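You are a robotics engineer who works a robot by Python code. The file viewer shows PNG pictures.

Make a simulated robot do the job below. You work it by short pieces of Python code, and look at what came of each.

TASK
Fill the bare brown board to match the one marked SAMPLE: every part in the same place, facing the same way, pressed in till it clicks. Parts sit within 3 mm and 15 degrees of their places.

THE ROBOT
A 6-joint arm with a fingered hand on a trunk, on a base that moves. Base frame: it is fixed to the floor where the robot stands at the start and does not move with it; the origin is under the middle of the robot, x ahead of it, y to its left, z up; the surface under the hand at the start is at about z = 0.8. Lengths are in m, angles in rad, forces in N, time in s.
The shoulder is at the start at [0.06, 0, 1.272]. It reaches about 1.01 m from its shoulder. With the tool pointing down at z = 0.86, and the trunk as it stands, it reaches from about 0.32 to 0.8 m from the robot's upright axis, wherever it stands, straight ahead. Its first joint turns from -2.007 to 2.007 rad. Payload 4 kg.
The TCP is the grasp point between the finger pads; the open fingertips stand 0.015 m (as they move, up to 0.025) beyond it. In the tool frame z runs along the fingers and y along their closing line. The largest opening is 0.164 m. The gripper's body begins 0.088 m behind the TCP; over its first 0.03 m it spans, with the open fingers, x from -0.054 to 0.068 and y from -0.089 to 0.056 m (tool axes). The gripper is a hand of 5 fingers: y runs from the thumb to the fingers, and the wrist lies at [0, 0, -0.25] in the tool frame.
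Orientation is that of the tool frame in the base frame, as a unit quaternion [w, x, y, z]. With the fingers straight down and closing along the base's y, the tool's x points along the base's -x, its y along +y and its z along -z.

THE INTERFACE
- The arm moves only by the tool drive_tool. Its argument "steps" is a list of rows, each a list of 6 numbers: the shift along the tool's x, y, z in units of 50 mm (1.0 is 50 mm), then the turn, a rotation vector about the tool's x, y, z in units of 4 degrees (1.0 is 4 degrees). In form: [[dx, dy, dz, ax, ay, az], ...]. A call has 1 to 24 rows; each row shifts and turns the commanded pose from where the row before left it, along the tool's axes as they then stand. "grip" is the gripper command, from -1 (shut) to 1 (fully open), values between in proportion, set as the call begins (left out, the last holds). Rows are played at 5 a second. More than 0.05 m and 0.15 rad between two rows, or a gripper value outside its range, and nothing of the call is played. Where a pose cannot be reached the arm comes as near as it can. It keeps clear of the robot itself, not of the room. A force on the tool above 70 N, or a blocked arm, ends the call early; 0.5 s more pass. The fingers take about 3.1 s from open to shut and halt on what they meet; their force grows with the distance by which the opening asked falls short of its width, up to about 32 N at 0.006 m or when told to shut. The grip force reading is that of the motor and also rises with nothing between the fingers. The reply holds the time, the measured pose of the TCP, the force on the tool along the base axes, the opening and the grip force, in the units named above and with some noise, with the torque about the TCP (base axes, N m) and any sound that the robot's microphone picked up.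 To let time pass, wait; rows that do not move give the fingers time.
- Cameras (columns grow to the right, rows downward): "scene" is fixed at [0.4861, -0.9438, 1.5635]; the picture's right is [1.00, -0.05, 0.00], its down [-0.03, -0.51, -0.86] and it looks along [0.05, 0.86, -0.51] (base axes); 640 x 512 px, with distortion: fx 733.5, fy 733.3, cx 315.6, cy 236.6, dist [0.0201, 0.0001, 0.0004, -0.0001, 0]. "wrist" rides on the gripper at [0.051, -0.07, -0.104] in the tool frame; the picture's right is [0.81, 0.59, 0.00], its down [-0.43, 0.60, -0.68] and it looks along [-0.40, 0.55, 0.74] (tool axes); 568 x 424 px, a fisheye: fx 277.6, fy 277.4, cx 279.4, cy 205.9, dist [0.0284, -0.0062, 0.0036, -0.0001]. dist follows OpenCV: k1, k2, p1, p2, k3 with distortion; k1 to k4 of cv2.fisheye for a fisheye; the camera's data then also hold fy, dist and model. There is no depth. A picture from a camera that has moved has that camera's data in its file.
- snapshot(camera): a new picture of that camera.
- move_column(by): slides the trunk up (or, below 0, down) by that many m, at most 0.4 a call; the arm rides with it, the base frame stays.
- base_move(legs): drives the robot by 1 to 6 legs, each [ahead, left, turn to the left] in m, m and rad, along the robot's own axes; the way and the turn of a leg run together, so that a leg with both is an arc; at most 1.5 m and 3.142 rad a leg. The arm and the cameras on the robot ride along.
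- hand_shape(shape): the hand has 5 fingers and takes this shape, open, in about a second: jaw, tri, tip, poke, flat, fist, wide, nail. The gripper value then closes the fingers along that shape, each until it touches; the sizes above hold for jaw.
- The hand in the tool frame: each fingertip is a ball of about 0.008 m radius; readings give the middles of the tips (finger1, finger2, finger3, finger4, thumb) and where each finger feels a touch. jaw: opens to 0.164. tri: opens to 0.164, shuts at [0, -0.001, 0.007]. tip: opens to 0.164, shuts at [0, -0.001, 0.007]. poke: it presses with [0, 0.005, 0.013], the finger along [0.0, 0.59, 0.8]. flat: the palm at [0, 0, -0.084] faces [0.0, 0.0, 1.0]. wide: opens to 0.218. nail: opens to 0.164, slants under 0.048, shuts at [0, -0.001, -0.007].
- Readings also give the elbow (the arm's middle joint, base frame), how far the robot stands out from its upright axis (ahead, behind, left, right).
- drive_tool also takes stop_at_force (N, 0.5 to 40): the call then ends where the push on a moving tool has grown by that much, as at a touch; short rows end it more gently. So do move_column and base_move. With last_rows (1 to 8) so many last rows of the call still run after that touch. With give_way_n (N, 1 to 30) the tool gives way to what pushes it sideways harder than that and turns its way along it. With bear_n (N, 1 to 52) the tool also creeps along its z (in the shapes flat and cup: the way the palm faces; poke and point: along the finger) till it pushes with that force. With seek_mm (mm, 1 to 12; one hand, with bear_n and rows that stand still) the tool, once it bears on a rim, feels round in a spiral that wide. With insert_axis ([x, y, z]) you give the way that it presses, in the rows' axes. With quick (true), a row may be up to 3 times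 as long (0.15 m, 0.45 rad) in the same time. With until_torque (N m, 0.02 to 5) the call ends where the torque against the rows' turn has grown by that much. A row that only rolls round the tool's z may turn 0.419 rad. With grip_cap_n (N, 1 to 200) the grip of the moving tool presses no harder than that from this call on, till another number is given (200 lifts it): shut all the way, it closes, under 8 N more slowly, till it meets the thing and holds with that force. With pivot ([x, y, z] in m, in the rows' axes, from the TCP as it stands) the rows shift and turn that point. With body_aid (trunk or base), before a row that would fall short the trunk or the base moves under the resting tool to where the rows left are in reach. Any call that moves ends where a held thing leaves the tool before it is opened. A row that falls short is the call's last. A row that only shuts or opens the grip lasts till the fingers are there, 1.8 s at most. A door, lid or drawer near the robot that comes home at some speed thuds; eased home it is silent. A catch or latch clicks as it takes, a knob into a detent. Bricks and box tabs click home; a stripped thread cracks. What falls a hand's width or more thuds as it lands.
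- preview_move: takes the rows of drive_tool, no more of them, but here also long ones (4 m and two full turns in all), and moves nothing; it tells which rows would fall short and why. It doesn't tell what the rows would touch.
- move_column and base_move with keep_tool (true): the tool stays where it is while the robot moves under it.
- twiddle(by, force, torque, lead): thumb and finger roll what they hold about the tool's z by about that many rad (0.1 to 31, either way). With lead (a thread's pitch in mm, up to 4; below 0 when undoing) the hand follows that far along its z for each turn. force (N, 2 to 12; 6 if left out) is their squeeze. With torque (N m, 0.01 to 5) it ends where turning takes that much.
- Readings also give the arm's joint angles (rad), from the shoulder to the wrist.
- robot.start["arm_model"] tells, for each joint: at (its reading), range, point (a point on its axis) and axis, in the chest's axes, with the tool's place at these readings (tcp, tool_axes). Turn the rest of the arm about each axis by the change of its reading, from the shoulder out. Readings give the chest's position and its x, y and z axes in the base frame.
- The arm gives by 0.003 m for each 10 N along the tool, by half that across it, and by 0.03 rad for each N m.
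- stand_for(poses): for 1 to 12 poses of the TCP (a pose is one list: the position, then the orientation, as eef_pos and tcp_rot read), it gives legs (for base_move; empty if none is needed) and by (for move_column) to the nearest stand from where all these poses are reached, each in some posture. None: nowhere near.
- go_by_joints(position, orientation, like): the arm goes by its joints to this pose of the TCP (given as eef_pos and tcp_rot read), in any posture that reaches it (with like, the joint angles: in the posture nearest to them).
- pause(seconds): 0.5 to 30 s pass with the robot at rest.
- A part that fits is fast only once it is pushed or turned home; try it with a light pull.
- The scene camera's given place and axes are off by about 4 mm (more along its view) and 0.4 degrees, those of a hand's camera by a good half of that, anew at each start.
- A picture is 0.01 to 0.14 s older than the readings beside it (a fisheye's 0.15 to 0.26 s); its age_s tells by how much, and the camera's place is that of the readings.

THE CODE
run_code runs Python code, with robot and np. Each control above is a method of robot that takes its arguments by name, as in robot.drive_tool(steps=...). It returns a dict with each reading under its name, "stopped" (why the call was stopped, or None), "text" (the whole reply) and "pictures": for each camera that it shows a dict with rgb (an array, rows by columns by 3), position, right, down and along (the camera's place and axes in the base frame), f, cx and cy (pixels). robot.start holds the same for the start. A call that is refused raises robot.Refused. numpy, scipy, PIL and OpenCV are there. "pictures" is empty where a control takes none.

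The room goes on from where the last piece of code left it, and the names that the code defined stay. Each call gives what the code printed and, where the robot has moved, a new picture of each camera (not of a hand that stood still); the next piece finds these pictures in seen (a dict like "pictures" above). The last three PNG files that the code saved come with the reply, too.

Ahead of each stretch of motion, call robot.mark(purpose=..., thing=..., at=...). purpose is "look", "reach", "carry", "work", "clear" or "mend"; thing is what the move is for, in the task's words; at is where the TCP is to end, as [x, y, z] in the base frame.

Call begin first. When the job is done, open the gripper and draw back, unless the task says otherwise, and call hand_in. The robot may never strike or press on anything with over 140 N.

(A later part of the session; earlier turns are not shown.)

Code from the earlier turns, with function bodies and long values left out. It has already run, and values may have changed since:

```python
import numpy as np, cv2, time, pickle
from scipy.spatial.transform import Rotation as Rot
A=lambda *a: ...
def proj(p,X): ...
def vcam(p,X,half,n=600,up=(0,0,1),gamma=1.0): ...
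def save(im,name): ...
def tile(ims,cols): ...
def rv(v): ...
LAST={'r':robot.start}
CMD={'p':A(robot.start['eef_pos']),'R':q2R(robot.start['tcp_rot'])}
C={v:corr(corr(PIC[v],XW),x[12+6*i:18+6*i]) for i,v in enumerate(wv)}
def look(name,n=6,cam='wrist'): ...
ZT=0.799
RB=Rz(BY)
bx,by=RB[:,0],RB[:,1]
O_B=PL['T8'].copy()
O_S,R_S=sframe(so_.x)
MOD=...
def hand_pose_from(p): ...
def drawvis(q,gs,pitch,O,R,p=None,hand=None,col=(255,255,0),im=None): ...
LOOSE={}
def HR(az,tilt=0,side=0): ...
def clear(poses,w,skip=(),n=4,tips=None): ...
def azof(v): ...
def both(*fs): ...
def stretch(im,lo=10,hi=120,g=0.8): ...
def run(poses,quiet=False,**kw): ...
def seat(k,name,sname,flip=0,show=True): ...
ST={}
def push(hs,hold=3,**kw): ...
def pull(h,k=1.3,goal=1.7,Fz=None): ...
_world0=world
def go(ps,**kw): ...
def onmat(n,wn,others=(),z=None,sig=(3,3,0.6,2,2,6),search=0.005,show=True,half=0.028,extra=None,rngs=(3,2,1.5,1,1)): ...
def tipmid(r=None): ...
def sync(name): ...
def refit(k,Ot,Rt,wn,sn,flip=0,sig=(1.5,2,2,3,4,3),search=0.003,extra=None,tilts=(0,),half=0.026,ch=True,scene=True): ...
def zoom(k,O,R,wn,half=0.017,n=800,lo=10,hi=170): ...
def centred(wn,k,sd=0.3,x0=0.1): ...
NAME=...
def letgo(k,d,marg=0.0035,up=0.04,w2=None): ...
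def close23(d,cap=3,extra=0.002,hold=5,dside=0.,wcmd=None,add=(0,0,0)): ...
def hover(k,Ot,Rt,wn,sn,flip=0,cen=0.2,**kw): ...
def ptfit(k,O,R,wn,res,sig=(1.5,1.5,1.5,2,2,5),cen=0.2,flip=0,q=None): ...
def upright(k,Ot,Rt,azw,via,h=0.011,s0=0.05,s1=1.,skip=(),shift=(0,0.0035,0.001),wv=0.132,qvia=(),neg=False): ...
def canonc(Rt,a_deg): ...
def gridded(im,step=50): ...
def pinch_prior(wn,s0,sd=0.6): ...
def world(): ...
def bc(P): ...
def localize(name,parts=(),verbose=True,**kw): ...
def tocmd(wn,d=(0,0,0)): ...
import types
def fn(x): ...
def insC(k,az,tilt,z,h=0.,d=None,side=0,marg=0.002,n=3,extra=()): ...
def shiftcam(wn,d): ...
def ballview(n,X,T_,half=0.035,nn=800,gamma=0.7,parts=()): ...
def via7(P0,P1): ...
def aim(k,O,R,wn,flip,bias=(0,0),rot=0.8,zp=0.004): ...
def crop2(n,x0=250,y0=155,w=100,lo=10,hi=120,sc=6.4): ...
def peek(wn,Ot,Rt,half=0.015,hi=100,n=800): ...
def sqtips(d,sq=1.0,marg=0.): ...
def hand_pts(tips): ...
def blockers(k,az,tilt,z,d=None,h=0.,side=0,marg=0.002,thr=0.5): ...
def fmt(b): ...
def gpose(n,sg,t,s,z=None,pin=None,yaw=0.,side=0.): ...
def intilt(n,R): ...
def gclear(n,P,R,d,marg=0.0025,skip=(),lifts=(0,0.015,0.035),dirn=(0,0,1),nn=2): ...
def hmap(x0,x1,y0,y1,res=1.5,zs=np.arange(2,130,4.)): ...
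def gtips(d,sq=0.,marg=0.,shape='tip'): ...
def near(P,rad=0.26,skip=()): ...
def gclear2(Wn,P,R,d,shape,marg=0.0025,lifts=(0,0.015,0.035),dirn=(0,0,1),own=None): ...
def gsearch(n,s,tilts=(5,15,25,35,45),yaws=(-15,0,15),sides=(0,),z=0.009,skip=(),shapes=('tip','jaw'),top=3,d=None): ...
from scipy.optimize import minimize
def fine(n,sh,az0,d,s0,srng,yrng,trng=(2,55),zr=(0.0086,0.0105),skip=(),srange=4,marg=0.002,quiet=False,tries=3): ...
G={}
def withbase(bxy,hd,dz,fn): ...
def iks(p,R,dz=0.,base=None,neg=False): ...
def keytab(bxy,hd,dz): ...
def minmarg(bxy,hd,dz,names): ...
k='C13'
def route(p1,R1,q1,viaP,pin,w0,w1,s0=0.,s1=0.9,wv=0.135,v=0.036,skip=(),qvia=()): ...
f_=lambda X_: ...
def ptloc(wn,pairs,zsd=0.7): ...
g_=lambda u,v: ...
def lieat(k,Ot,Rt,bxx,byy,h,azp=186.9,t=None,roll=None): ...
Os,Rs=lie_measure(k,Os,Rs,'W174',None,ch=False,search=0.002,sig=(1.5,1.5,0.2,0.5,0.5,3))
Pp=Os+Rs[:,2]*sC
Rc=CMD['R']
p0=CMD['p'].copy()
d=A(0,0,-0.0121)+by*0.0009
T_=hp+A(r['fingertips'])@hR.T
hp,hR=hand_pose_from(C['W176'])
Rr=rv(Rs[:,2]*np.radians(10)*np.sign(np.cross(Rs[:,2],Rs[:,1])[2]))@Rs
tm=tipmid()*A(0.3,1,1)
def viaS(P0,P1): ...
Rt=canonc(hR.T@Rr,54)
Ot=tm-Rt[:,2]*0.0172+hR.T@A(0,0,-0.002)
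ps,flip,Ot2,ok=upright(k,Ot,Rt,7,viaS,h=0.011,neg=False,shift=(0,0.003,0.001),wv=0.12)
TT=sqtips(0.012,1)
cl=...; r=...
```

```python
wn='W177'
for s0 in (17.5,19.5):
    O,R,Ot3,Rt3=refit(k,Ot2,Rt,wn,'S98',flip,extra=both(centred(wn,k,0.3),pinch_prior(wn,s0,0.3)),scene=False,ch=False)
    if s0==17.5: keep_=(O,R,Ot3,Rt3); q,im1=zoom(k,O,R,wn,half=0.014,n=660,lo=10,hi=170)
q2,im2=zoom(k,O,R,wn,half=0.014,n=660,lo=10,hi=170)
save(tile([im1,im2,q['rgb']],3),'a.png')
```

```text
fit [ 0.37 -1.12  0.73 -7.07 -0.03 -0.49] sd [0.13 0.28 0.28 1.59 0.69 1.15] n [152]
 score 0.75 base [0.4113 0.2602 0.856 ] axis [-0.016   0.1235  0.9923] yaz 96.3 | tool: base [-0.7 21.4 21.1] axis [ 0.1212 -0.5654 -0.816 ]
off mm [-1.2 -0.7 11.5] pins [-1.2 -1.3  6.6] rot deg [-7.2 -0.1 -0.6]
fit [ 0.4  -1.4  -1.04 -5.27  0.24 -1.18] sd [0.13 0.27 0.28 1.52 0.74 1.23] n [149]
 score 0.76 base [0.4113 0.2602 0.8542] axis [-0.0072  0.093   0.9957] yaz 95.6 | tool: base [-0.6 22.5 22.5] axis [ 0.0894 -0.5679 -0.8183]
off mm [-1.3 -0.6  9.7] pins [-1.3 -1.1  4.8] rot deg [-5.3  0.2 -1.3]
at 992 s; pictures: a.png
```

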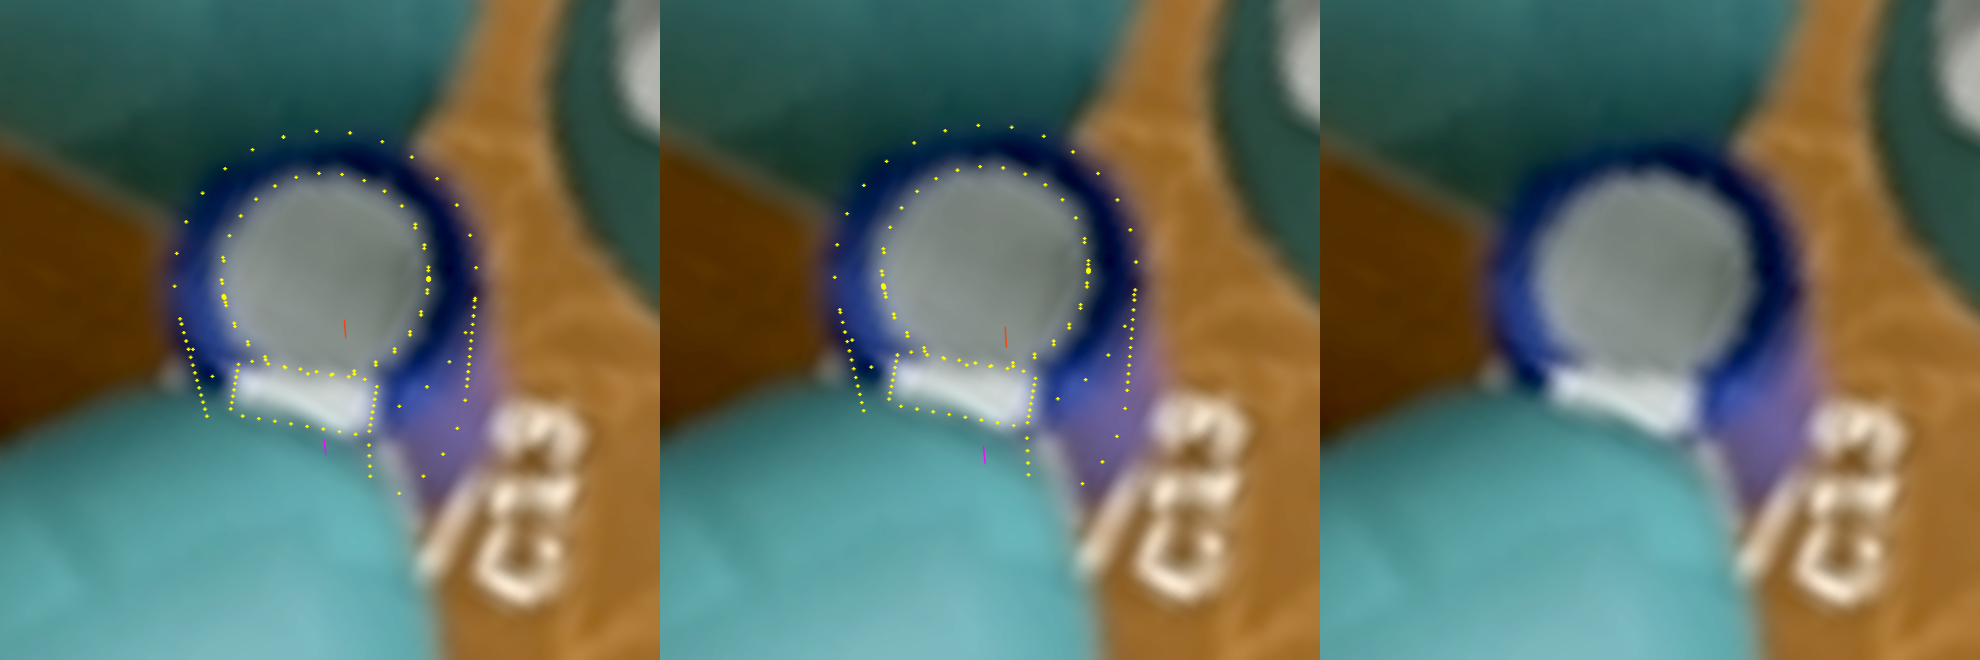

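```python
Xc=keep_[0]+keep_[1][:,2]*0.014
q=vcam(C[wn],Xc,0.014,900); a=q['rgb'].astype(float); bl=(a[...,2]-0.5*(a[...,0]*0.3+a[...,1]*1.7))/(a.sum(2)/3+25)
blu=np.clip(128+bl*220,0,255).astype(np.uint8)
save(tile([gridded(stretch(q['rgb'],10,150,0.7).copy()),gridded(np.dstack([blu]*3).copy())],2),'a.png')
```

```text
at 992 s; pictures: a.png
```

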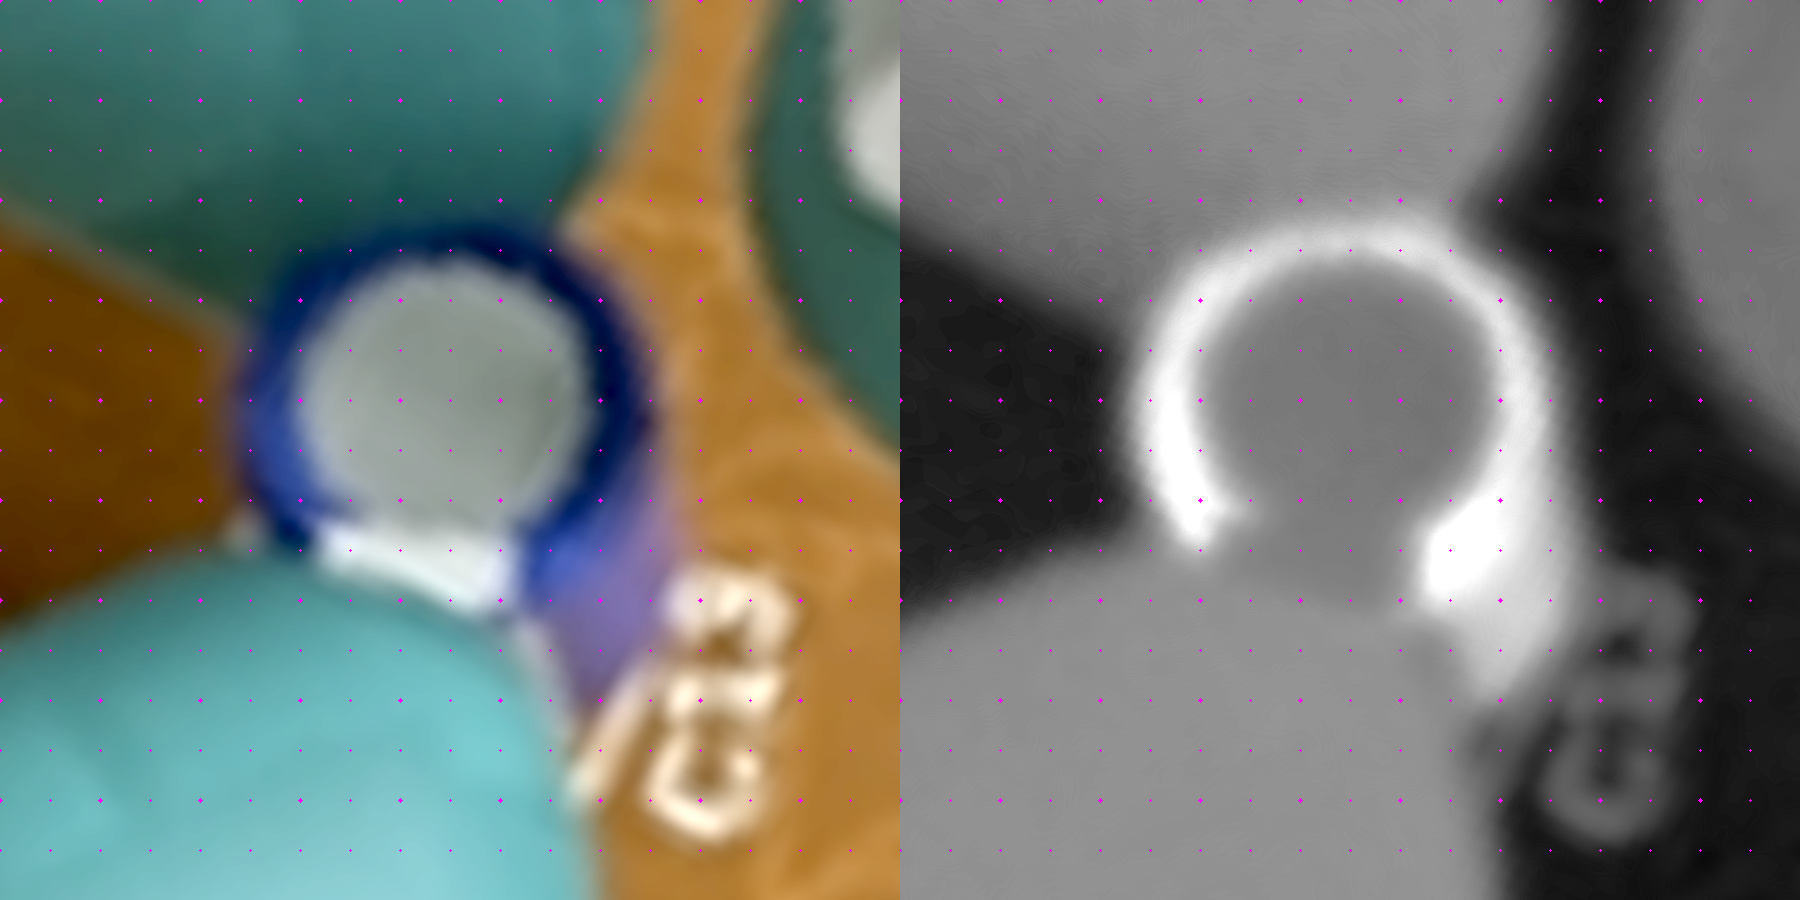

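```python
def cylres(q,r,h,rt,top=(),disc=(),side=(),base=(),stripe=(),sd=4.):
    th=np.linspace(0,2*np.pi,241); cs=np.c_[np.cos(th),np.sin(th),0*th]
    def dist(u,Pl):
        a,b=Pl[:-1],Pl[1:]; d=b-a; t=np.clip(((u-a)*d).sum(1)/np.maximum((d*d).sum(1),1e-9),0,1); e=u-(a+t[:,None]*d); i=np.linalg.norm(e,axis=1).argmin(); return np.cross(d[i],e[i])/np.linalg.norm(d[i])
    def res_(O,R):
        P=lambda X:proj(q,O+A(X)/1e3@R.T); out=[]
        for pts,rr,z in ((top,r,h-0.6),(disc,rt,h),(base,r,0)):
            Pl=P(cs*rr+A(0,0,z)); out+=[dist(A(u,float) if False else A(u),Pl)/sd for u in pts]
        c=R.T@(q['position']-O)*1e3; a0=np.arctan2(c[1],c[0]); da=np.arccos(min(1,r/np.hypot(c[0],c[1])))
        for u in side:
            ds=[dist(A(u),P([[r*np.cos(a0+s*da),r*np.sin(a0+s*da),z] for z in (-20,40)])) for s in (1,-1)]; out.append(min(ds,key=abs)/sd)
        for u,X in stripe: out+=list((P([X])[0]-A(u))/(sd*1.5))
        return A(out)
    return res_
rs_=cylres(q,6,21.3,4.1,top=[(232,410),(252,322),(450,212),(600,268),(655,380),(258,510)],disc=[(297,400),(590,395),(445,258),(345,295),(550,290),(320,485),(555,485)],side=[(668,460),(683,540)],base=[(680,600),(650,665),(605,718)],stripe=[((420,560),(0,5.1,21.3))])
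for s0 in (17.5,19.0):
    pp=pinch_prior(wn,s0,0.4)
    O,R,Ot3,Rt3=ptfit(k,keep_[0],keep_[1],wn,lambda O,R:np.r_[rs_(O,R),pp(O,R)],sig=(2,2,2,6,6,8),cen=0.4,flip=0)
save(drawvis(q,MOD[k]['g'],MOD[k]['pitch'],O,R,C[wn],None,im=stretch(q['rgb'],10,150,0.7).copy()),'a.png')
```

```text
res [ 2.3  2.1 -1.4  1.   2.6  2.9  1.3  2.7  0.8  1.1  3.3  2.9  2.6 -0.2 -0.6  1.3  0.8  0.  -0.1  0.3 -1.4]
off mm [-3.   0.4 12.6] pins [-3.5  0.   7.6] rot deg [-4.9  5.2  1.9]
res [ 2.7  2.5 -1.1  1.4  3.   3.3  1.5  3.   1.   1.3  3.6  3.2  3.  -0.3 -0.6  1.4  0.9 -0.  -0.1 -0.  -2.4]
off mm [-3.1  0.1 11.5] pins [-3.5 -0.3  6.5] rot deg [-4.7  5.4  2. ]
at 992 s; pictures: a.png
```

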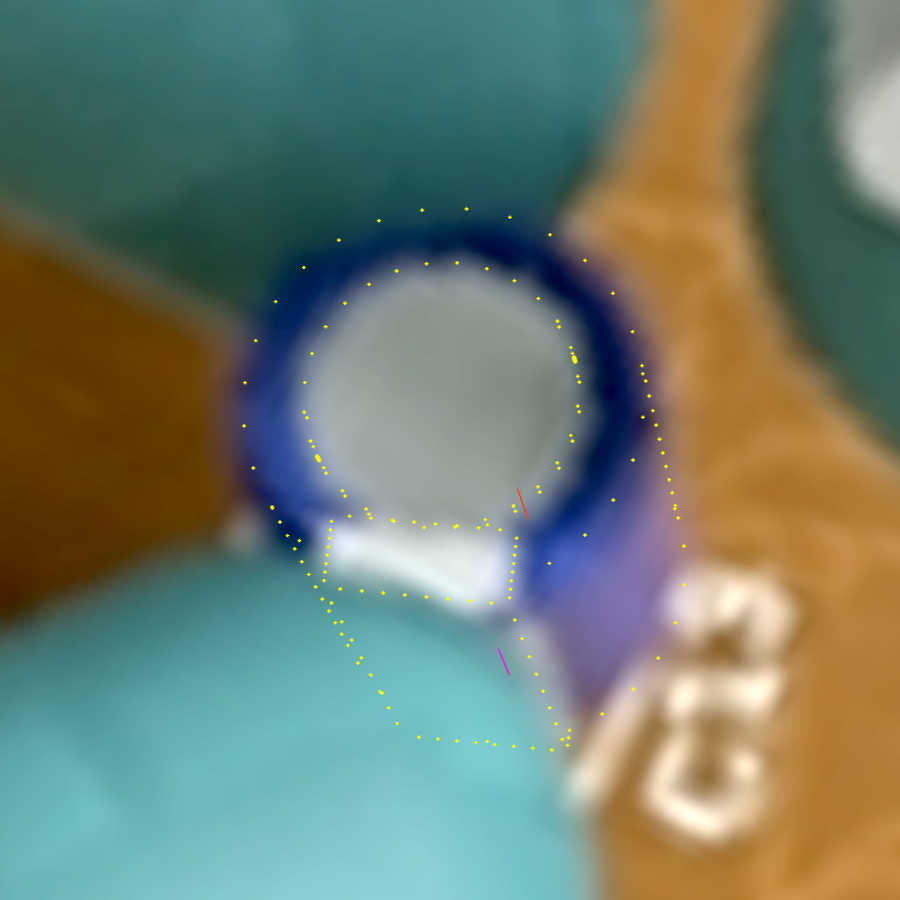

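```python
rs_=cylres(q,6.3,21.3,4.42,top=[(232,410),(252,322),(450,212),(600,268),(655,380),(258,510)],disc=[(297,400),(590,395),(445,258),(345,295),(550,290),(320,485),(555,485)],side=[(668,460),(683,540)],base=[(680,600),(650,665),(605,718)],stripe=[((420,560),(0,5.2,21.3))])
pp=pinch_prior(wn,18.2,0.6)
O,R,Ot3,Rt3=ptfit(k,keep_[0],keep_[1],wn,lambda O,R:np.r_[rs_(O,R),pp(O,R)],sig=(2,2,2,6,6,8),cen=0.4,flip=0)
def descend(h1=5.6,n=4,hold=3):
    p0,R_=ST['zero']; pin_=tipmid(); pc,Rc=CMD['p'],CMD['R']; Pa=pc+Rc@pin_; Pb=p0+A(0,0,h1/1e3)+R_@pin_; ps=[]
    for u in np.arange(1,n+1)/n:
        uu=min(1,u*1.35); Ru=Rc@rv(Rot.from_matrix(Rc.T@R_).as_rotvec()*uu); P_=Pa+(Pb-Pa)*A(uu,uu,np.sin(u*np.pi/2)); ps.append((P_-Ru@pin_,Ru))
    robot.mark(purpose='carry',thing=NAME[k],at=list(p0)); return run(ps+[ps[-1]]*hold)
h=aim(k,O,R,wn,flip,rot=0.9); print(clear([(ST['zero'][0]-A(0,0,0.002),ST['zero'][1])],0.02,n=3,tips=A(LAST['r']['fingertips'])))
r=descend(5.8)
O,R,im=peek('W178',Ot3,Rt3,half=0.014,hi=150,n=900); save(gridded(im),'a.png')
```

```text
res [ 0.7  0.8 -2.2 -0.2  0.6  0.9 -0.6  0.2 -0.4 -0.2  1.7  0.4 -0.4 -0.  -0.8  0.6  0.2  0.4 -0.2  1.   1.2]
off mm [-2.7 -0.1 10.6] pins [-3.1 -0.6  5.6] rot deg [-4.8  4.5  1.4]
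[(4.8, 'bD7', 'f2.1', 0), (8.0, 'board', 'f2.n', 0), (12.1, 'bQ4', 'f3.2', 0)]
t 994.1 p [0.4061 0.2567 0.8805] err [-1.  -0.7  0.1] rot [-0.2 -0.1  0.3] F [-0.13, 0.1, -0.06] w 0.0224 gf 5.8   {2: [7.5, 11.7, 5.9], 3: [-4.3, 11.1, 5.9]}
localize n 13 ['C5', 'F17', 'K18', 'L14', 'L9', 'T8', 'V12', 'm'] shift mm [0.2  0.21 0.34] rot mrad [ 1.1 -0.7 -0.6] px med 0.07 max 0.59 
hand-cmd [-0.1  0.4 -0.4] off [-0.1  0.4  5.4] pins [-0.2  0.3  1.4]
at 996 s; pictures: scene, wrist, a.png
```

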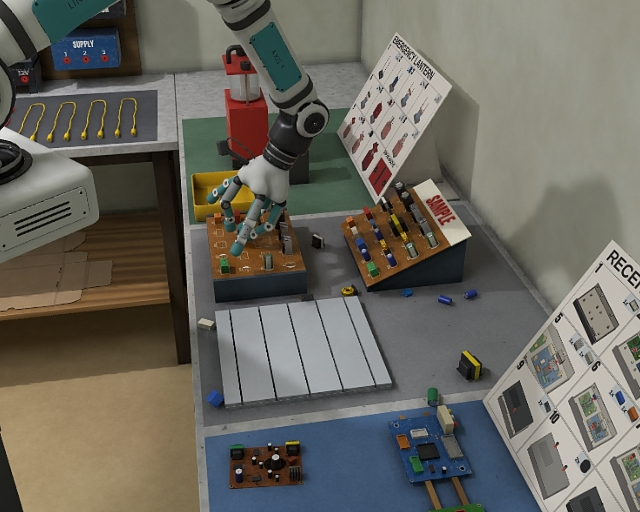

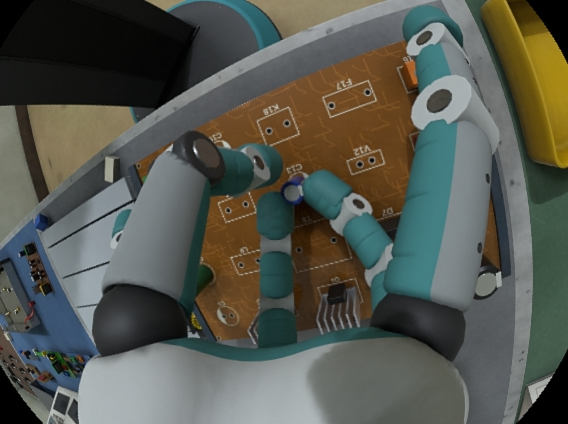

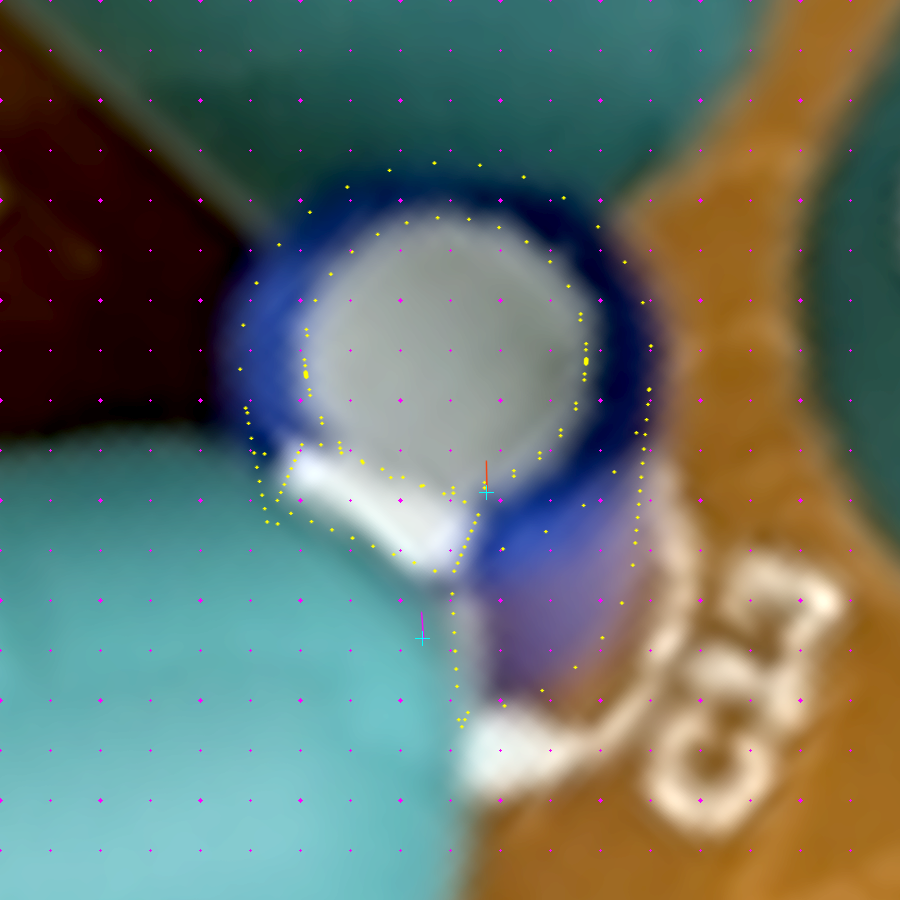

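```python
p0,R_=ST['zero']; ST['zero']=(p0+RB@A(0.0002,-0.0003,0),R_)
robot.mark(purpose='work',thing=NAME[k],at=list(ST['zero'][0]))
r=push([5.4,4.4,3.2,2.0])
if r['mean force'][2]<0.8:
    r=push([0.8,-0.4,-1.4,-2.2])
```

```text
t 997.9 p [0.4049 0.2563 0.8777] err [-2.5 -0.9  1.1] rot [-0.2 -0.1  0.3] F [-0.08, -0.11, -0.17] w 0.0224 gf 5.2   {2: [7.7, 10.9, 6.1], 3: [-3.9, 11.2, 5.5]}
t 999.5 p [0.4056 0.2563 0.873 ] err [-1.8 -0.9  0.6] rot [-0.2 -0.1  0.3] F [0.96, 0.65, 0.98] w 0.0224 gf 6.0  HEARD snap {2: [7.7, 11.6, 5.7], 3: [-4.0, 10.4, 5.1]}
at 1000 s; pictures: scene, wrist
```

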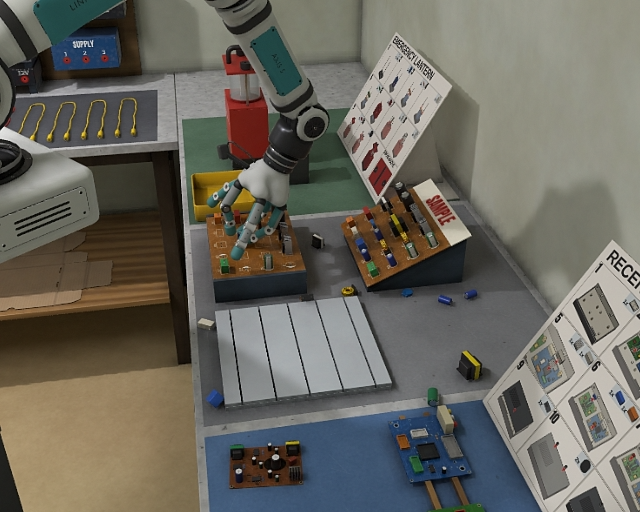

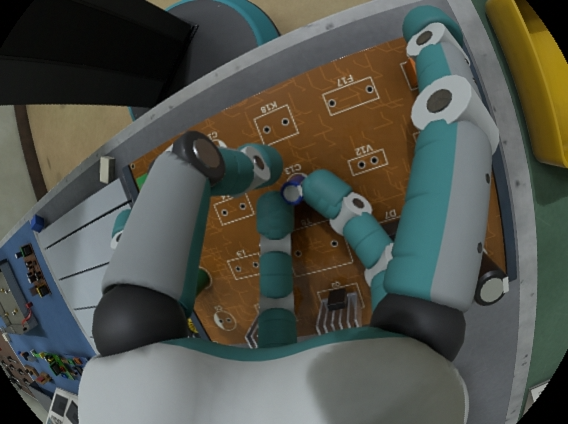

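```python
if pull(-2.2,1.3,Fz=r['mean force'][2]):
    r=letgo(k,0.012,0.0035,0.045)
    look('W179',10); look('S99',8,'scene'); localize('W179',[]); hp,hR=hand_pose_from(C['W179']); print('hand-cmd',np.round((hp-CMD['p'])*1e3,1)); sync('W179')
    x=seat(k,'W179','S99',0)
```

```text
t 1002.5 p [0.4066 0.2567 0.8753] err [-0.8 -0.5  0.8] rot [-0.2 -0.1  0.4] F [0.27, 0.18, -0.95] w 0.0218 gf 5.5   {2: [7.7, 11.7, 6.3], 3: [-4.5, 10.8, 6.2]}
t 1003.5 p [0.4072 0.2562 0.8744] err [-0.2 -1.  -0.7] rot [-0.2 -0.1  0.4] F [0.09, -0.21, -1.58] w 0.0217 gf 5.6   {2: [7.8, 11.3, 6.6], 3: [-4.3, 11.0, 6.1]}
  holds at 1.6 N
t 1005.5 p [0.3983 0.2534 0.9245] err [-2.  -1.4  1. ] rot [-0.1 -0.1  0.1] F [-1.2, -1.1, 0.9] w 0.0392 gf 0.1   
localize n 9 ['C5', 'F17', 'K18', 'L14', 'V12'] shift mm [-0.04 -1.05 -0.51] rot mrad [-1.1  2.4  1.7] px med 0.17 max 0.33 
hand-cmd [-0.3 -0.8  0.5]
seat C13 gap 1.4 tilt -0.5 0.9 off -0.5 -0.2 yaw 4.1 score 1.74
at 1005 s; pictures: scene, wrist, a.png
```

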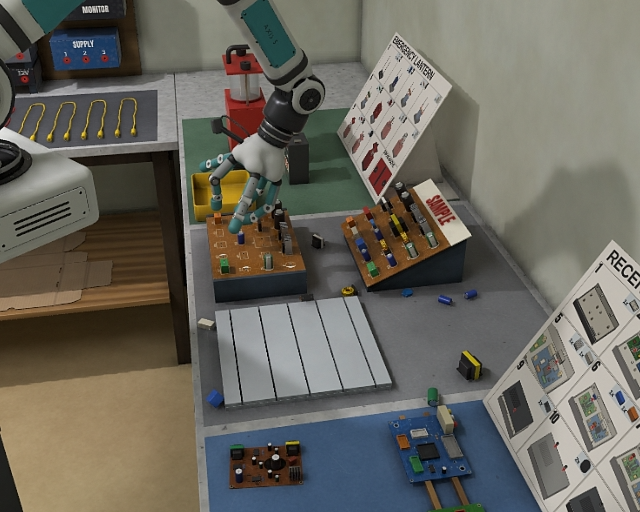

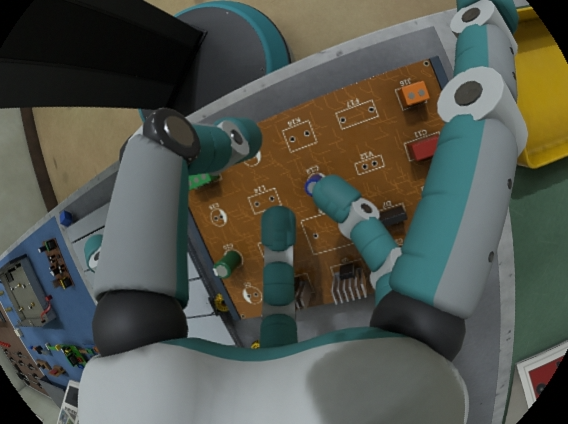

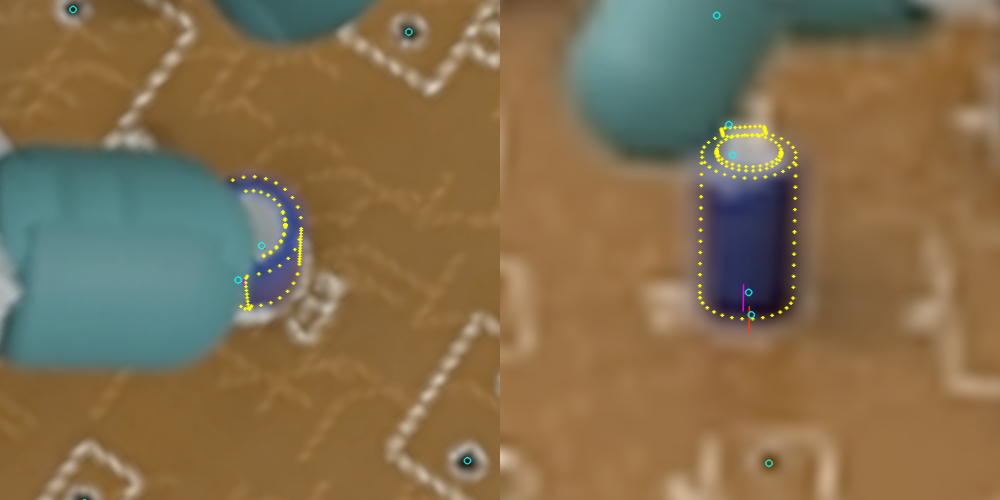

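```python
ims=onmat('tor2','W169',sig=(1.5,1.5,0.4,2,2,3),search=0,rngs=(1.5,1,1),show=False); ims+=onmat('tor1','W169',sig=(1.5,1.5,0.8,3,3,3),search=0,rngs=(1.5,1,1),show=False)
save(tile(ims,4),'a.png')
def fine2(n,sh,az0,d,Pc,yrng,trng=(2,55),lat=0.002,dz=(0,0.0004),srange=0.01,skip=(),marg=0.002,tries=3,round_=True):
    o=LOOSE[n]; kk=o['k']; Wn=near(o['O'],0.3,(n,'table')+tuple(skip)); lo=A(-yrng,trng[0],-srange,-lat,dz[0]); hi=A(yrng,trng[1],srange,lat,dz[1])
    def mk_(u):
        x=lo+(hi-lo)*np.clip(u,0,1); R=HR(az0+x[0],x[1],x[2]); return x,Pc+R[:,0]*x[3]+A(0,0,x[4]),R
    def f(u):
        x,P,R=mk_(u); return gclear2(Wn,P,R,d if round_ else (d+0.0136)/np.cos(np.radians(x[0]))-0.0136,sh,marg=marg+abs(x[3]),lifts=(0,0.012,0.03),own=(kk,o['O'],o['R']))
    cost=lambda u:-min(f(u)[0],6)+0.02*abs(mk_(u)[0][0])
    rs_=np.random.RandomState(0); U=rs_.rand(80,5); cs=[cost(u) for u in U]; best=None
    for i in np.argsort(cs)[:tries-1]:
        so=minimize(cost,U[i],method='Nelder-Mead',options=dict(maxfev=100,initial_simplex=np.r_[[U[i]],U[i]+0.2*np.eye(5)*np.sign(0.5-U[i])]))
        if best is None or so.fun<best.fun: best=so
    x,P,R=mk_(best.x); c=f(best.x); print(n,sh,'az0 %.0f'%(az0-6.9),'->',c,'az %.0f yaw %.0f tilt %.0f side %.0f lat %.1f z %.1f'%(az0+x[0]-6.9,x[0],x[1],x[2],x[3]*1e3,(P[2]-ZT)*1e3)); return c,x,P,R
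o=LOOSE['tor2']; Pc=o['O']+o['R'][:,2]*0.0142; print(bc(Pc)); Pc[2]=ZT+0.009; a=azof(o['R'][:,2])
for sh in ('tip','jaw'):
    for da in (180,0): G['tor2',sh,da]=fine2('tor2',sh,a+da,0.0207,Pc,40,marg=0.0018,lat=0.0001)
```

```text
tor2 centre [0.6063 0.143  0.8055] moved [-0.9  0.8  0.1] az -163.1 pitch -5.0 roll -0.9 score 0.63
tor1 centre [0.5287 0.1189 0.8106] moved [-0.7  0.2 -0.1] az 93.1 pitch -42.8 roll -1.7 score 0.61
[ 136.2 -136.9    6.4]
tor2 tip az0 10 -> (np.float64(-2.9), 'sample', 'f3.1') az 7 yaw -3 tilt 18 side -0 lat 0.1 z 9.3
tor2 tip az0 -170 -> (np.float64(-3.0), 'plate', 'f2.1') az -196 yaw -26 tilt 37 side -0 lat -0.0 z 9.4
tor2 jaw az0 10 -> (np.float64(-2.8), 'sample', 'f3.1') az 8 yaw -2 tilt 17 side -0 lat 0.0 z 9.2
tor2 jaw az0 -170 -> (np.float64(-3.7), 'sample', 'f4.0') az -194 yaw -24 tilt 36 side -0 lat -0.0 z 9.1
at 1005 s; pictures: a.png
```

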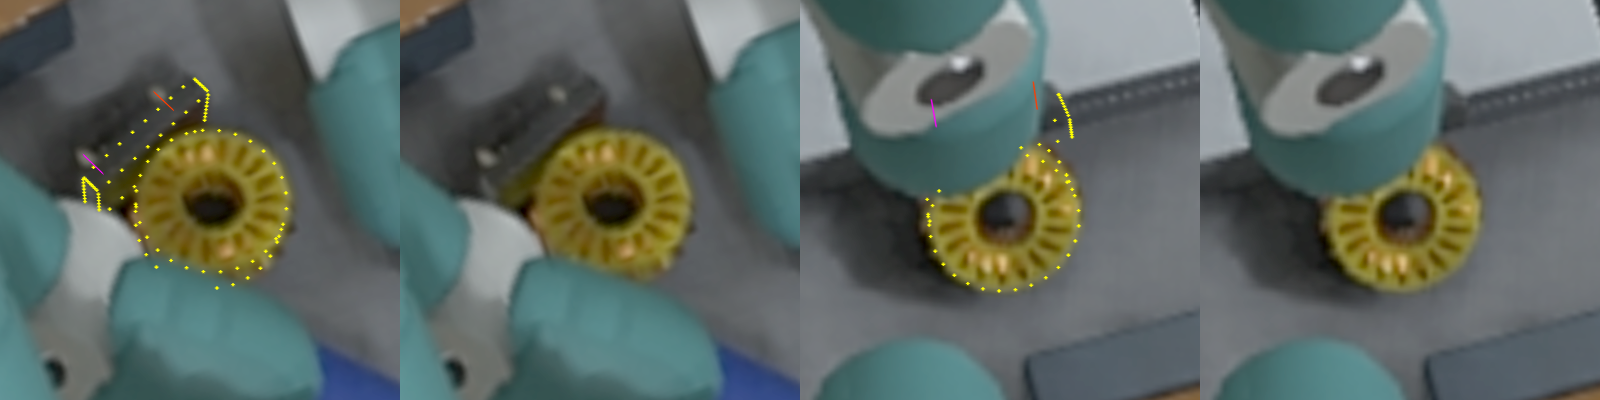

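```python
print(np.round(bc(O_S),1),np.round(RB.T@R_S,3))
f=_world0.__code__; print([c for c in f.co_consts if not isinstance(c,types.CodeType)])
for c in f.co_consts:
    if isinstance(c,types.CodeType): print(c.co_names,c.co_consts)
W=world()
def outline(wn,key,zs,x0,x1,y0,y1,im,f_,col):
    xs=np.arange(x0,x1,0.7); ys=np.arange(y0,y1,0.7); XX,YY=np.meshgrid(xs,ys)
    for z in zs:
        P_=O_B*A(1,1,0)+A(0,0,ZT+z/1e3)+(XX.ravel()[:,None]*bx+YY.ravel()[:,None]*by)/1e3; d=W[key](P_); m=np.abs(d)<0.0003
        for X_ in P_[m][::3]: cv2.circle(im,f_(X_),1,col,-1)
ims=[]
for wn in ('W169','W171'):
    im=cv2.resize(C[wn]['rgb'][170:370,220:420],None,fx=4.5,fy=4.5,interpolation=cv2.INTER_CUBIC); f_=lambda X_:tuple(int(round(v)) for v in (proj(C[wn],X_[None])[0]-A(220,170)+0.5)*4.5-0.5)
    outline(wn,'sample',(20,26),140,200,-180,-60,im,f_,(255,255,0)); outline(wn,'plate',(14,),90,170,-220,-150,im,f_,(0,255,255)); outline(wn,'stand',(1,),140,200,-180,-60,im,f_,(255,0,255)); ims.append(im)
save(tile(ims,2),'a.png')
```

```text
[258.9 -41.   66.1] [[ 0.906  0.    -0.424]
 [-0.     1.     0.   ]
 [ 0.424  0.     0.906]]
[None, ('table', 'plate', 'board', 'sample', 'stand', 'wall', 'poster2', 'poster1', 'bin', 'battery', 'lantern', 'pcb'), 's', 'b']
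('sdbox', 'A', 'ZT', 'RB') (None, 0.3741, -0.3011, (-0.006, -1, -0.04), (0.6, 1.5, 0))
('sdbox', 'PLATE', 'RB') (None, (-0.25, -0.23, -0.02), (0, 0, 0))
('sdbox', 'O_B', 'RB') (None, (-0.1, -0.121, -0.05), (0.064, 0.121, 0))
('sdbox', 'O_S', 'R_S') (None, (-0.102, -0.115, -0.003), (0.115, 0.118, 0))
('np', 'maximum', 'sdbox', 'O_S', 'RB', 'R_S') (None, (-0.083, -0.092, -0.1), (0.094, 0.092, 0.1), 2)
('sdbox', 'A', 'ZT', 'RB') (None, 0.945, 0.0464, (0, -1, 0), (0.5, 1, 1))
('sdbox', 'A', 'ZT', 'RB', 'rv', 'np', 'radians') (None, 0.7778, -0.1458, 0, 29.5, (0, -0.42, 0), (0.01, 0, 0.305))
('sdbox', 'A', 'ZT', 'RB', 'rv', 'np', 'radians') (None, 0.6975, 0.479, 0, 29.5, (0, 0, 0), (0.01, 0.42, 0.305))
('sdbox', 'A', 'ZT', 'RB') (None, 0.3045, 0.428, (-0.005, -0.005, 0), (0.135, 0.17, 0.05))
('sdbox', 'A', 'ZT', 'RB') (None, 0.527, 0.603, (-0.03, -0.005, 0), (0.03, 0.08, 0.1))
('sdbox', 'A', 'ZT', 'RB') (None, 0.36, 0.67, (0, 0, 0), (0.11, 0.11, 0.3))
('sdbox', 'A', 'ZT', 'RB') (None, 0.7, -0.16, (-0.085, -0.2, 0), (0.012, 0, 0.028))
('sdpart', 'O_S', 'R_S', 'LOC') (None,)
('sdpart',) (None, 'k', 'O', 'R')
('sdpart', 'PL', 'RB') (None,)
at 1005 s; pictures: a.png
```

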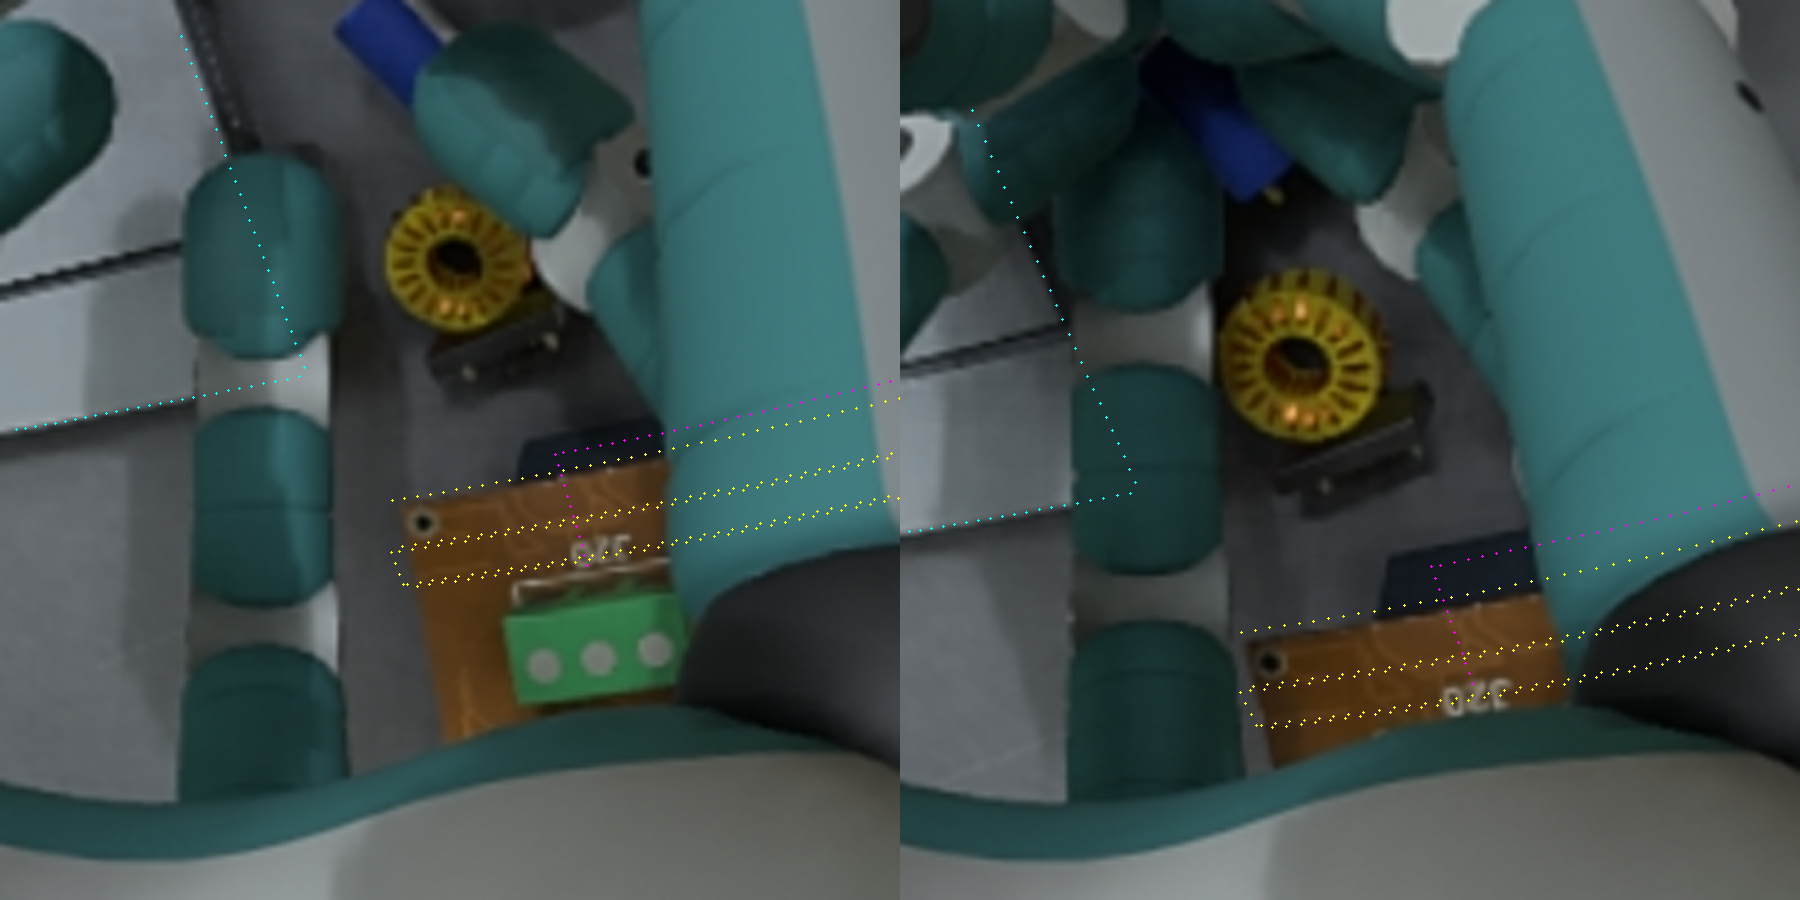

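```python
import inspect, types
names=[n for n,v in globals().items() if isinstance(v,types.FunctionType)]
print(len(names))
out=[]
for n in names:
    try: out.append(n+str(inspect.signature(globals()[n])))
    except Exception as e: out.append(n)
print('; '.join(out)[:15000])
```

```text
2, 1.5, 1, 1), half=0.028, extra=None, search=0.005, tilts=(0,), n=420, raw=True); capg(r, h, rd, dh, sw=0.38, s0=0.78, s1=1.03); arcP(E, az, phi, L, e=0.0); plate_lines(); height(gs); grad(p); shift_search(gs, O, R, v, rng=0.006, step=0.0004); score(gs, O, R, v); tgt(k, Ot, Rt, h, flip=0); occluded(X, p, hand, parts=(), pad=0.003); board_marks(); localize(name, parts=(), verbose=True, **kw); holes_view(name, k, O, R, half=0.03, n=600, gamma=0.7); azt(R); find_hole(p, X, rng=0.0036, res=0.00014); hole_list(); hullpts(gs); sil(q, pts, gs, sd=0.35); pts_res(q, pairs, sd=0.3); both(*fs); ex(O, R); corrected(pT, RT, name); stretch(im, lo=10, hi=120, g=0.8); seat(k, name, sname, flip=0, show=True); hover_measure(k, Ot, Rt, wn, sn, flip=0, sig=(1, 1, 1, 3, 3, 4), search=0.002, extra=None, tilts=(0,), half=0.028, use_scene=True); fmap(z); intr(p, v); fint(z, show=False); lower(k, O, R, hs, flip=0, rot=0.7, bias=(0, 0)); views_of(X, names, half=0.026, n=300, gamma=0.62); fit6(name, gfun, dims, dsig, O, R, vn, sig=(3, 3, 1.5, 6, 6, 6), rngs=(3, 2, 1.5, 1, 1), search=0.005, fixz=None); flat(k, cx, cy, az, t, h); gbox(d); gtr(d); gtor(d); _ik(p, R, q0=None, dz=0.0, base=None); pwidth(k); pz(k); cand(n, opt, tilt, shape, marg=0.003); grasp23(n, opt, tilt, marg=0.003, zmin=0.008, dz=0.0, dz_ax=0.0); conflicts(k, p, R, tips, thr=1.5); ikbest(p, R, dz=0.0, base=None); fk(q); jway(q0, q1, n=None, arc=0.0); qnow(); jlist(ps, step=1); pv(ps, *a, **k); column(by, keep=False); tipsview(name, X, half=0.05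, n=550, gamma=0.7, parts=()); squeeze(w0, w1, hold=2, dz=0.0, **kw); best_flip(k, Ot, Rt, azw); fingermask(p); press(k, O, R, flip, h0, hend=-0.0045, F=7, bias=(0, 0), rot=0.5); enter(k, O, R, flip, h0, hend=0.002, bias=(0, 0), rot=0.7, hold=4); state(k, Ot, Rt, wn, flip, ch=False, tilts=(0,), half=0.022, cen=0.2); push(hs, hold=3, **kw); pull(h, k=1.3, goal=1.7, Fz=None); release23(d, marg=0.003, up=0.0); insP(k, az, tilt, d=None, z=None, marg=0.002); _world0(); partpts(k, O, R); sdpins(P, k, O, R); fetch_cands(n, skip=(), marg=0.0025, types=('P', 'T')); reach(p, R, dzs=(0, -0.1, -0.2, -0.3), base=None); iks(p, R, dz=0.0, base=None, neg=False); stat(byy, bxx=-88, z=0.008); pvw(way); jsim(q1, w, skip=(), n=3, N=24); goj(p, R, q); src(*fs); solve_pos(qq, P); timed(P, Rs, v=0.04, wv=0.135, nmax=24, extra=None, q5=None); jpath(p1, R1, q1, via=(), pin=None, s0=0.0, s1=1.0, blend=0.04, N=70, start=None, v=0.04, wv=0.135, nmax=24); isquick(ps); go(ps, **kw); chk(ps, w, skip=(), n=3, prev=True, shape=None); onmat(n, wn, others=(), z=None, sig=(3, 3, 0.6, 2, 2, 6), search=0.005, show=True, half=0.028, extra=None, rngs=(3, 2, 1.5, 1, 1)); chroma(name, lum=0.35, gain=260); tipmid(r=None); close23(d, cap=3, extra=0.002, hold=5, dside=0.0, wcmd=None, add=(0, 0, 0)); sidelean(R); liepose(k, Ot, Rt, byy, bxx, h, azp=186.9, s=None, halfT=None); sync(name); setdown(gap, wo, lift=0.0, up=0.0, side=(0, 0)); lie_measure(k, O, R, wn, sn=None, ch=True, search=0.004, halfT=None, sig=(2, 2, 0.2, 0.5, 0.5, 5), half=0.028); qs_along(ps, q0=None, sub=8); crossfrac(ps, qa, qb); crosspath(p1, R1, q1, via, pin, blend=0.003, s0=0.0, s1=1.0, v=0.04); pvt(ps); probe(d, tilt=-41); cpath(p1, R1, q1, via, pin, s0=0.0, s1=1.0, v=0.036, wv=0.132, qvia=(), nmax=23); hover(k, Ot, Rt, wn, sn, flip=0, cen=0.2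, **kw); refit(k, Ot, Rt, wn, sn, flip=0, sig=(1.5, 2, 2, 3, 4, 3), search=0.003, extra=None, tilts=(0,), half=0.026, ch=True, scene=True); zoom(k, O, R, wn, half=0.017, n=800, lo=10, hi=170); centred(wn, k, sd=0.3, x0=0.1); repitch(dt, dz=0.0, n=4, hold=3); wreal(d); letgo(k, d, marg=0.0035, up=0.04, w2=None); fetch23(n, wn, az, tilt, d, s, z=0.0095, cap=3.5, skip=()); above(k, Ot, Rt, wn, sn, ch=True, sig=(1, 1, 1, 3, 3, 3), search=0.002, tilts=(0,), extra=None); leanback(k, Os, Rs, tilt, wo, s, z=0.009, arc=0.009, name=None); upright(k, Ot, Rt, azw, via, h=0.011, s0=0.05, s1=1.0, skip=(), shift=(0, 0.0035, 0.001), wv=0.132, qvia=(), neg=False); sidebump(ps, dl); tune(ps); blobs(q, guess, rad); ptfit(k, O, R, wn, res, sig=(1.5, 1.5, 1.5, 2, 2, 5), cen=0.2, flip=0, q=None); res(O, R); screws(k, Ot, Rt, wn, ys); nudge(dx, dy, dz, n=2, hold=3); top_state(wn); turnabout(pt, w_deg, d_mm, n=3, hold=2); summary(n, skip=(), thr=1, dzs=(0, -0.1, -0.2)); qv(n, w_); obsA(d); obsB(d); posez(n, x); ob(d); scan(n, az, tilts, s, wo, z=0.0095, skip=()); roterr(r=None); _brief(r); down23(n, wn, az, tilt, s, z=0.0095, skip=(), P=None); leanback_pos(k, Os, Rs, tilt, wo, s, z=0.009, lift=0.04, out=0.012, neg=False, hend=0.0, up0=0.02, wv=0.19, s0=0.08); canon(Rt, da=0.0); recentre(Ot, Rt, Rt2, k); mincl(ps, w, skip=()); atheight(k, O, R, wn, h=0.004, flip=0, ch=False, sig=(1.5, 1.5, 2, 3, 3, 3), show=True, half=0.02, hi=130); via(P0, P1); patchoff(ref, Xr, Rr, wn, X, R, w, h, rng=0.002, res=0.0001, col=None); byref(k, O, R, wn, ref, kref, patches, s, flip=0, sig=(2, 2, 0.8, 4, 4, 3)); mk(k, off, rot, flip=0); readout(k, wn, zs, h, size=0.03, hi=130); pp(O, R); canonc(Rt, a_deg); gridded(im, step=50); pick(k, O, R, wn, half=0.017, n=800, lo=15, hi=140); where(k, Ot, Rt, wn, sn, flip=0, half=0.02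); up4(x); g_(u, v); tri2(obs); _hand_pts0(tips); liepose2(k, Ot, Rt, byy, bxx, h, roll, azp=186.9, s=None); pinch_prior(wn, s0, sd=0.6); side_prior(wn, sd=1.5); retry(dx, dy, hup=5.0, hend=1.8); top(wn, cx, cy, z, size=0.09, n=900, lo=10, hi=170, parts=()); bestviews(P, n=4, names=None); floorviews(P); _world1(); bp(x, y, z=0.0); bc(P); hc(p, R, w, names=('th', 'f1', 'f4', 'bo', 'ca')); sub(ps, n); los(p, R, w, pts); basego(dx, dy, keep=False); _loc0(name, parts=(), verbose=True, minc=0.78, more=(), detail=False); tocmd(wn, d=(0, 0, 0)); setloose(n, cx, cy, azb, zc=None); thumb(pts, att=None, hold=1, **kw); pushsim(st, path, mu, c, r=8.3, hl=9.0, hw=10.75, step=0.1); chk2(ps, w0, w1, skip=(), n=4, rate=0.0105); up3(x, f); hp_(n); S(*names); floorfit(wn, c, az, show=True); ikb(p, R, bxy, hd, dz); baseto(x, y, hd, keep=False); carry(p0, az0, p1, az1, n=22); full(ps); realtips(d, sq=True, marg=0.0); insC(k, az, tilt, z, h=0.0, d=None, side=0, marg=0.002, n=3, extra=()); shiftcam(wn, d); ballview(n, X, T_, half=0.035, nn=800, gamma=0.7, parts=()); via7(P0, P1); aim(k, O, R, wn, flip, bias=(0, 0), rot=0.8, zp=0.004); crop2(n, x0=250, y0=155, w=100, lo=10, hi=120, sc=6.4); peek(wn, Ot, Rt, half=0.015, hi=100, n=800); sqtips(d, sq=1.0, marg=0.0); _hp2(tips); blockers(k, az, tilt, z, d=None, h=0.0, side=0, marg=0.002, thr=0.5); fmt(b); gpose(n, sg, t, s, z=None, pin=None, yaw=0.0, side=0.0); intilt(n, R); gclear(n, P, R, d, marg=0.0025, skip=(), lifts=(0, 0.015, 0.035), dirn=(0, 0, 1), nn=2); hmap(x0, x1, y0, y1, res=1.5, zs=array([  2.,   6.,  10.,  14.,  18.,  22.,  26.,  30.,  34.,  38.,  42.,  46.,  50.,  54.,  58.,  62.,  66.,  70.,  74.,  78.,  82.,  86.,  90.,  94.,  98.,
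       102., 106., 110., 114., 118., 122., 126.])); gtips(d, sq=0.0, marg=0.0, shape='tip'); near(P, rad=0.26, skip=()); gclear2(Wn, P, R, d, shape, marg=0.0025, lifts=(0, 0.015, 0.035), dirn=(0, 0, 1), own=None); gsearch(n, s, tilts=(5, 15, 25, 35, 45), yaws=(-15, 0, 15), sides=(0,), z=0.009, skip=(), shapes=('tip', 'jaw'), top=3, d=None); minimize(fun, x0, args=(), method=None, jac=None, hess=None, hessp=None, bounds=None, constraints=(), tol=None, callback=None, options=None); fine(n, sh, az0, d, s0, srng, yrng, trng=(2, 55), zr=(0.0086, 0.0105), skip=(), srange=4, marg=0.002, quiet=False, tries=3); withbase(bxy, hd, dz, fn); keytab(bxy, hd, dz); minmarg(bxy, hd, dz, names); route(p1, R1, q1, viaP, pin, w0, w1, s0=0.0, s1=0.9, wv=0.135, v=0.036, skip=(), qvia=()); f_(X_); ptloc(wn, pairs, zsd=0.7); lieat(k, Ot, Rt, bxx, byy, h, azp=186.9, t=None, roll=None); viaS(P0, P1); cylres(q, r, h, rt, top=(), disc=(), side=(), base=(), stripe=(), sd=4.0); rs_(O, R); descend(h1=5.6, n=4, hold=3); fine2(n, sh, az0, d, Pc, yrng, trng=(2, 55), lat=0.002, dz=(0, 0.0004), srange=0.01, skip=(), marg=0.002, tries=3, round_=True); outline(wn, key, zs, x0, x1, y0, y1, im, f_, col)
at 1005 s; pictures: none, as the robot has not moved
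```

```python
look('S100',8,'scene'); look('W180',8)
save(cv2.resize(C['S100']['rgb'],None,fx=2.4,fy=2.4,interpolation=cv2.INTER_CUBIC),'a.png')
save(cv2.resize(C['W180']['rgb'],None,fx=2.6,fy=2.6,interpolation=cv2.INTER_CUBIC),'b.png')
```

```text
at 1005 s; pictures: a.png, b.png
```

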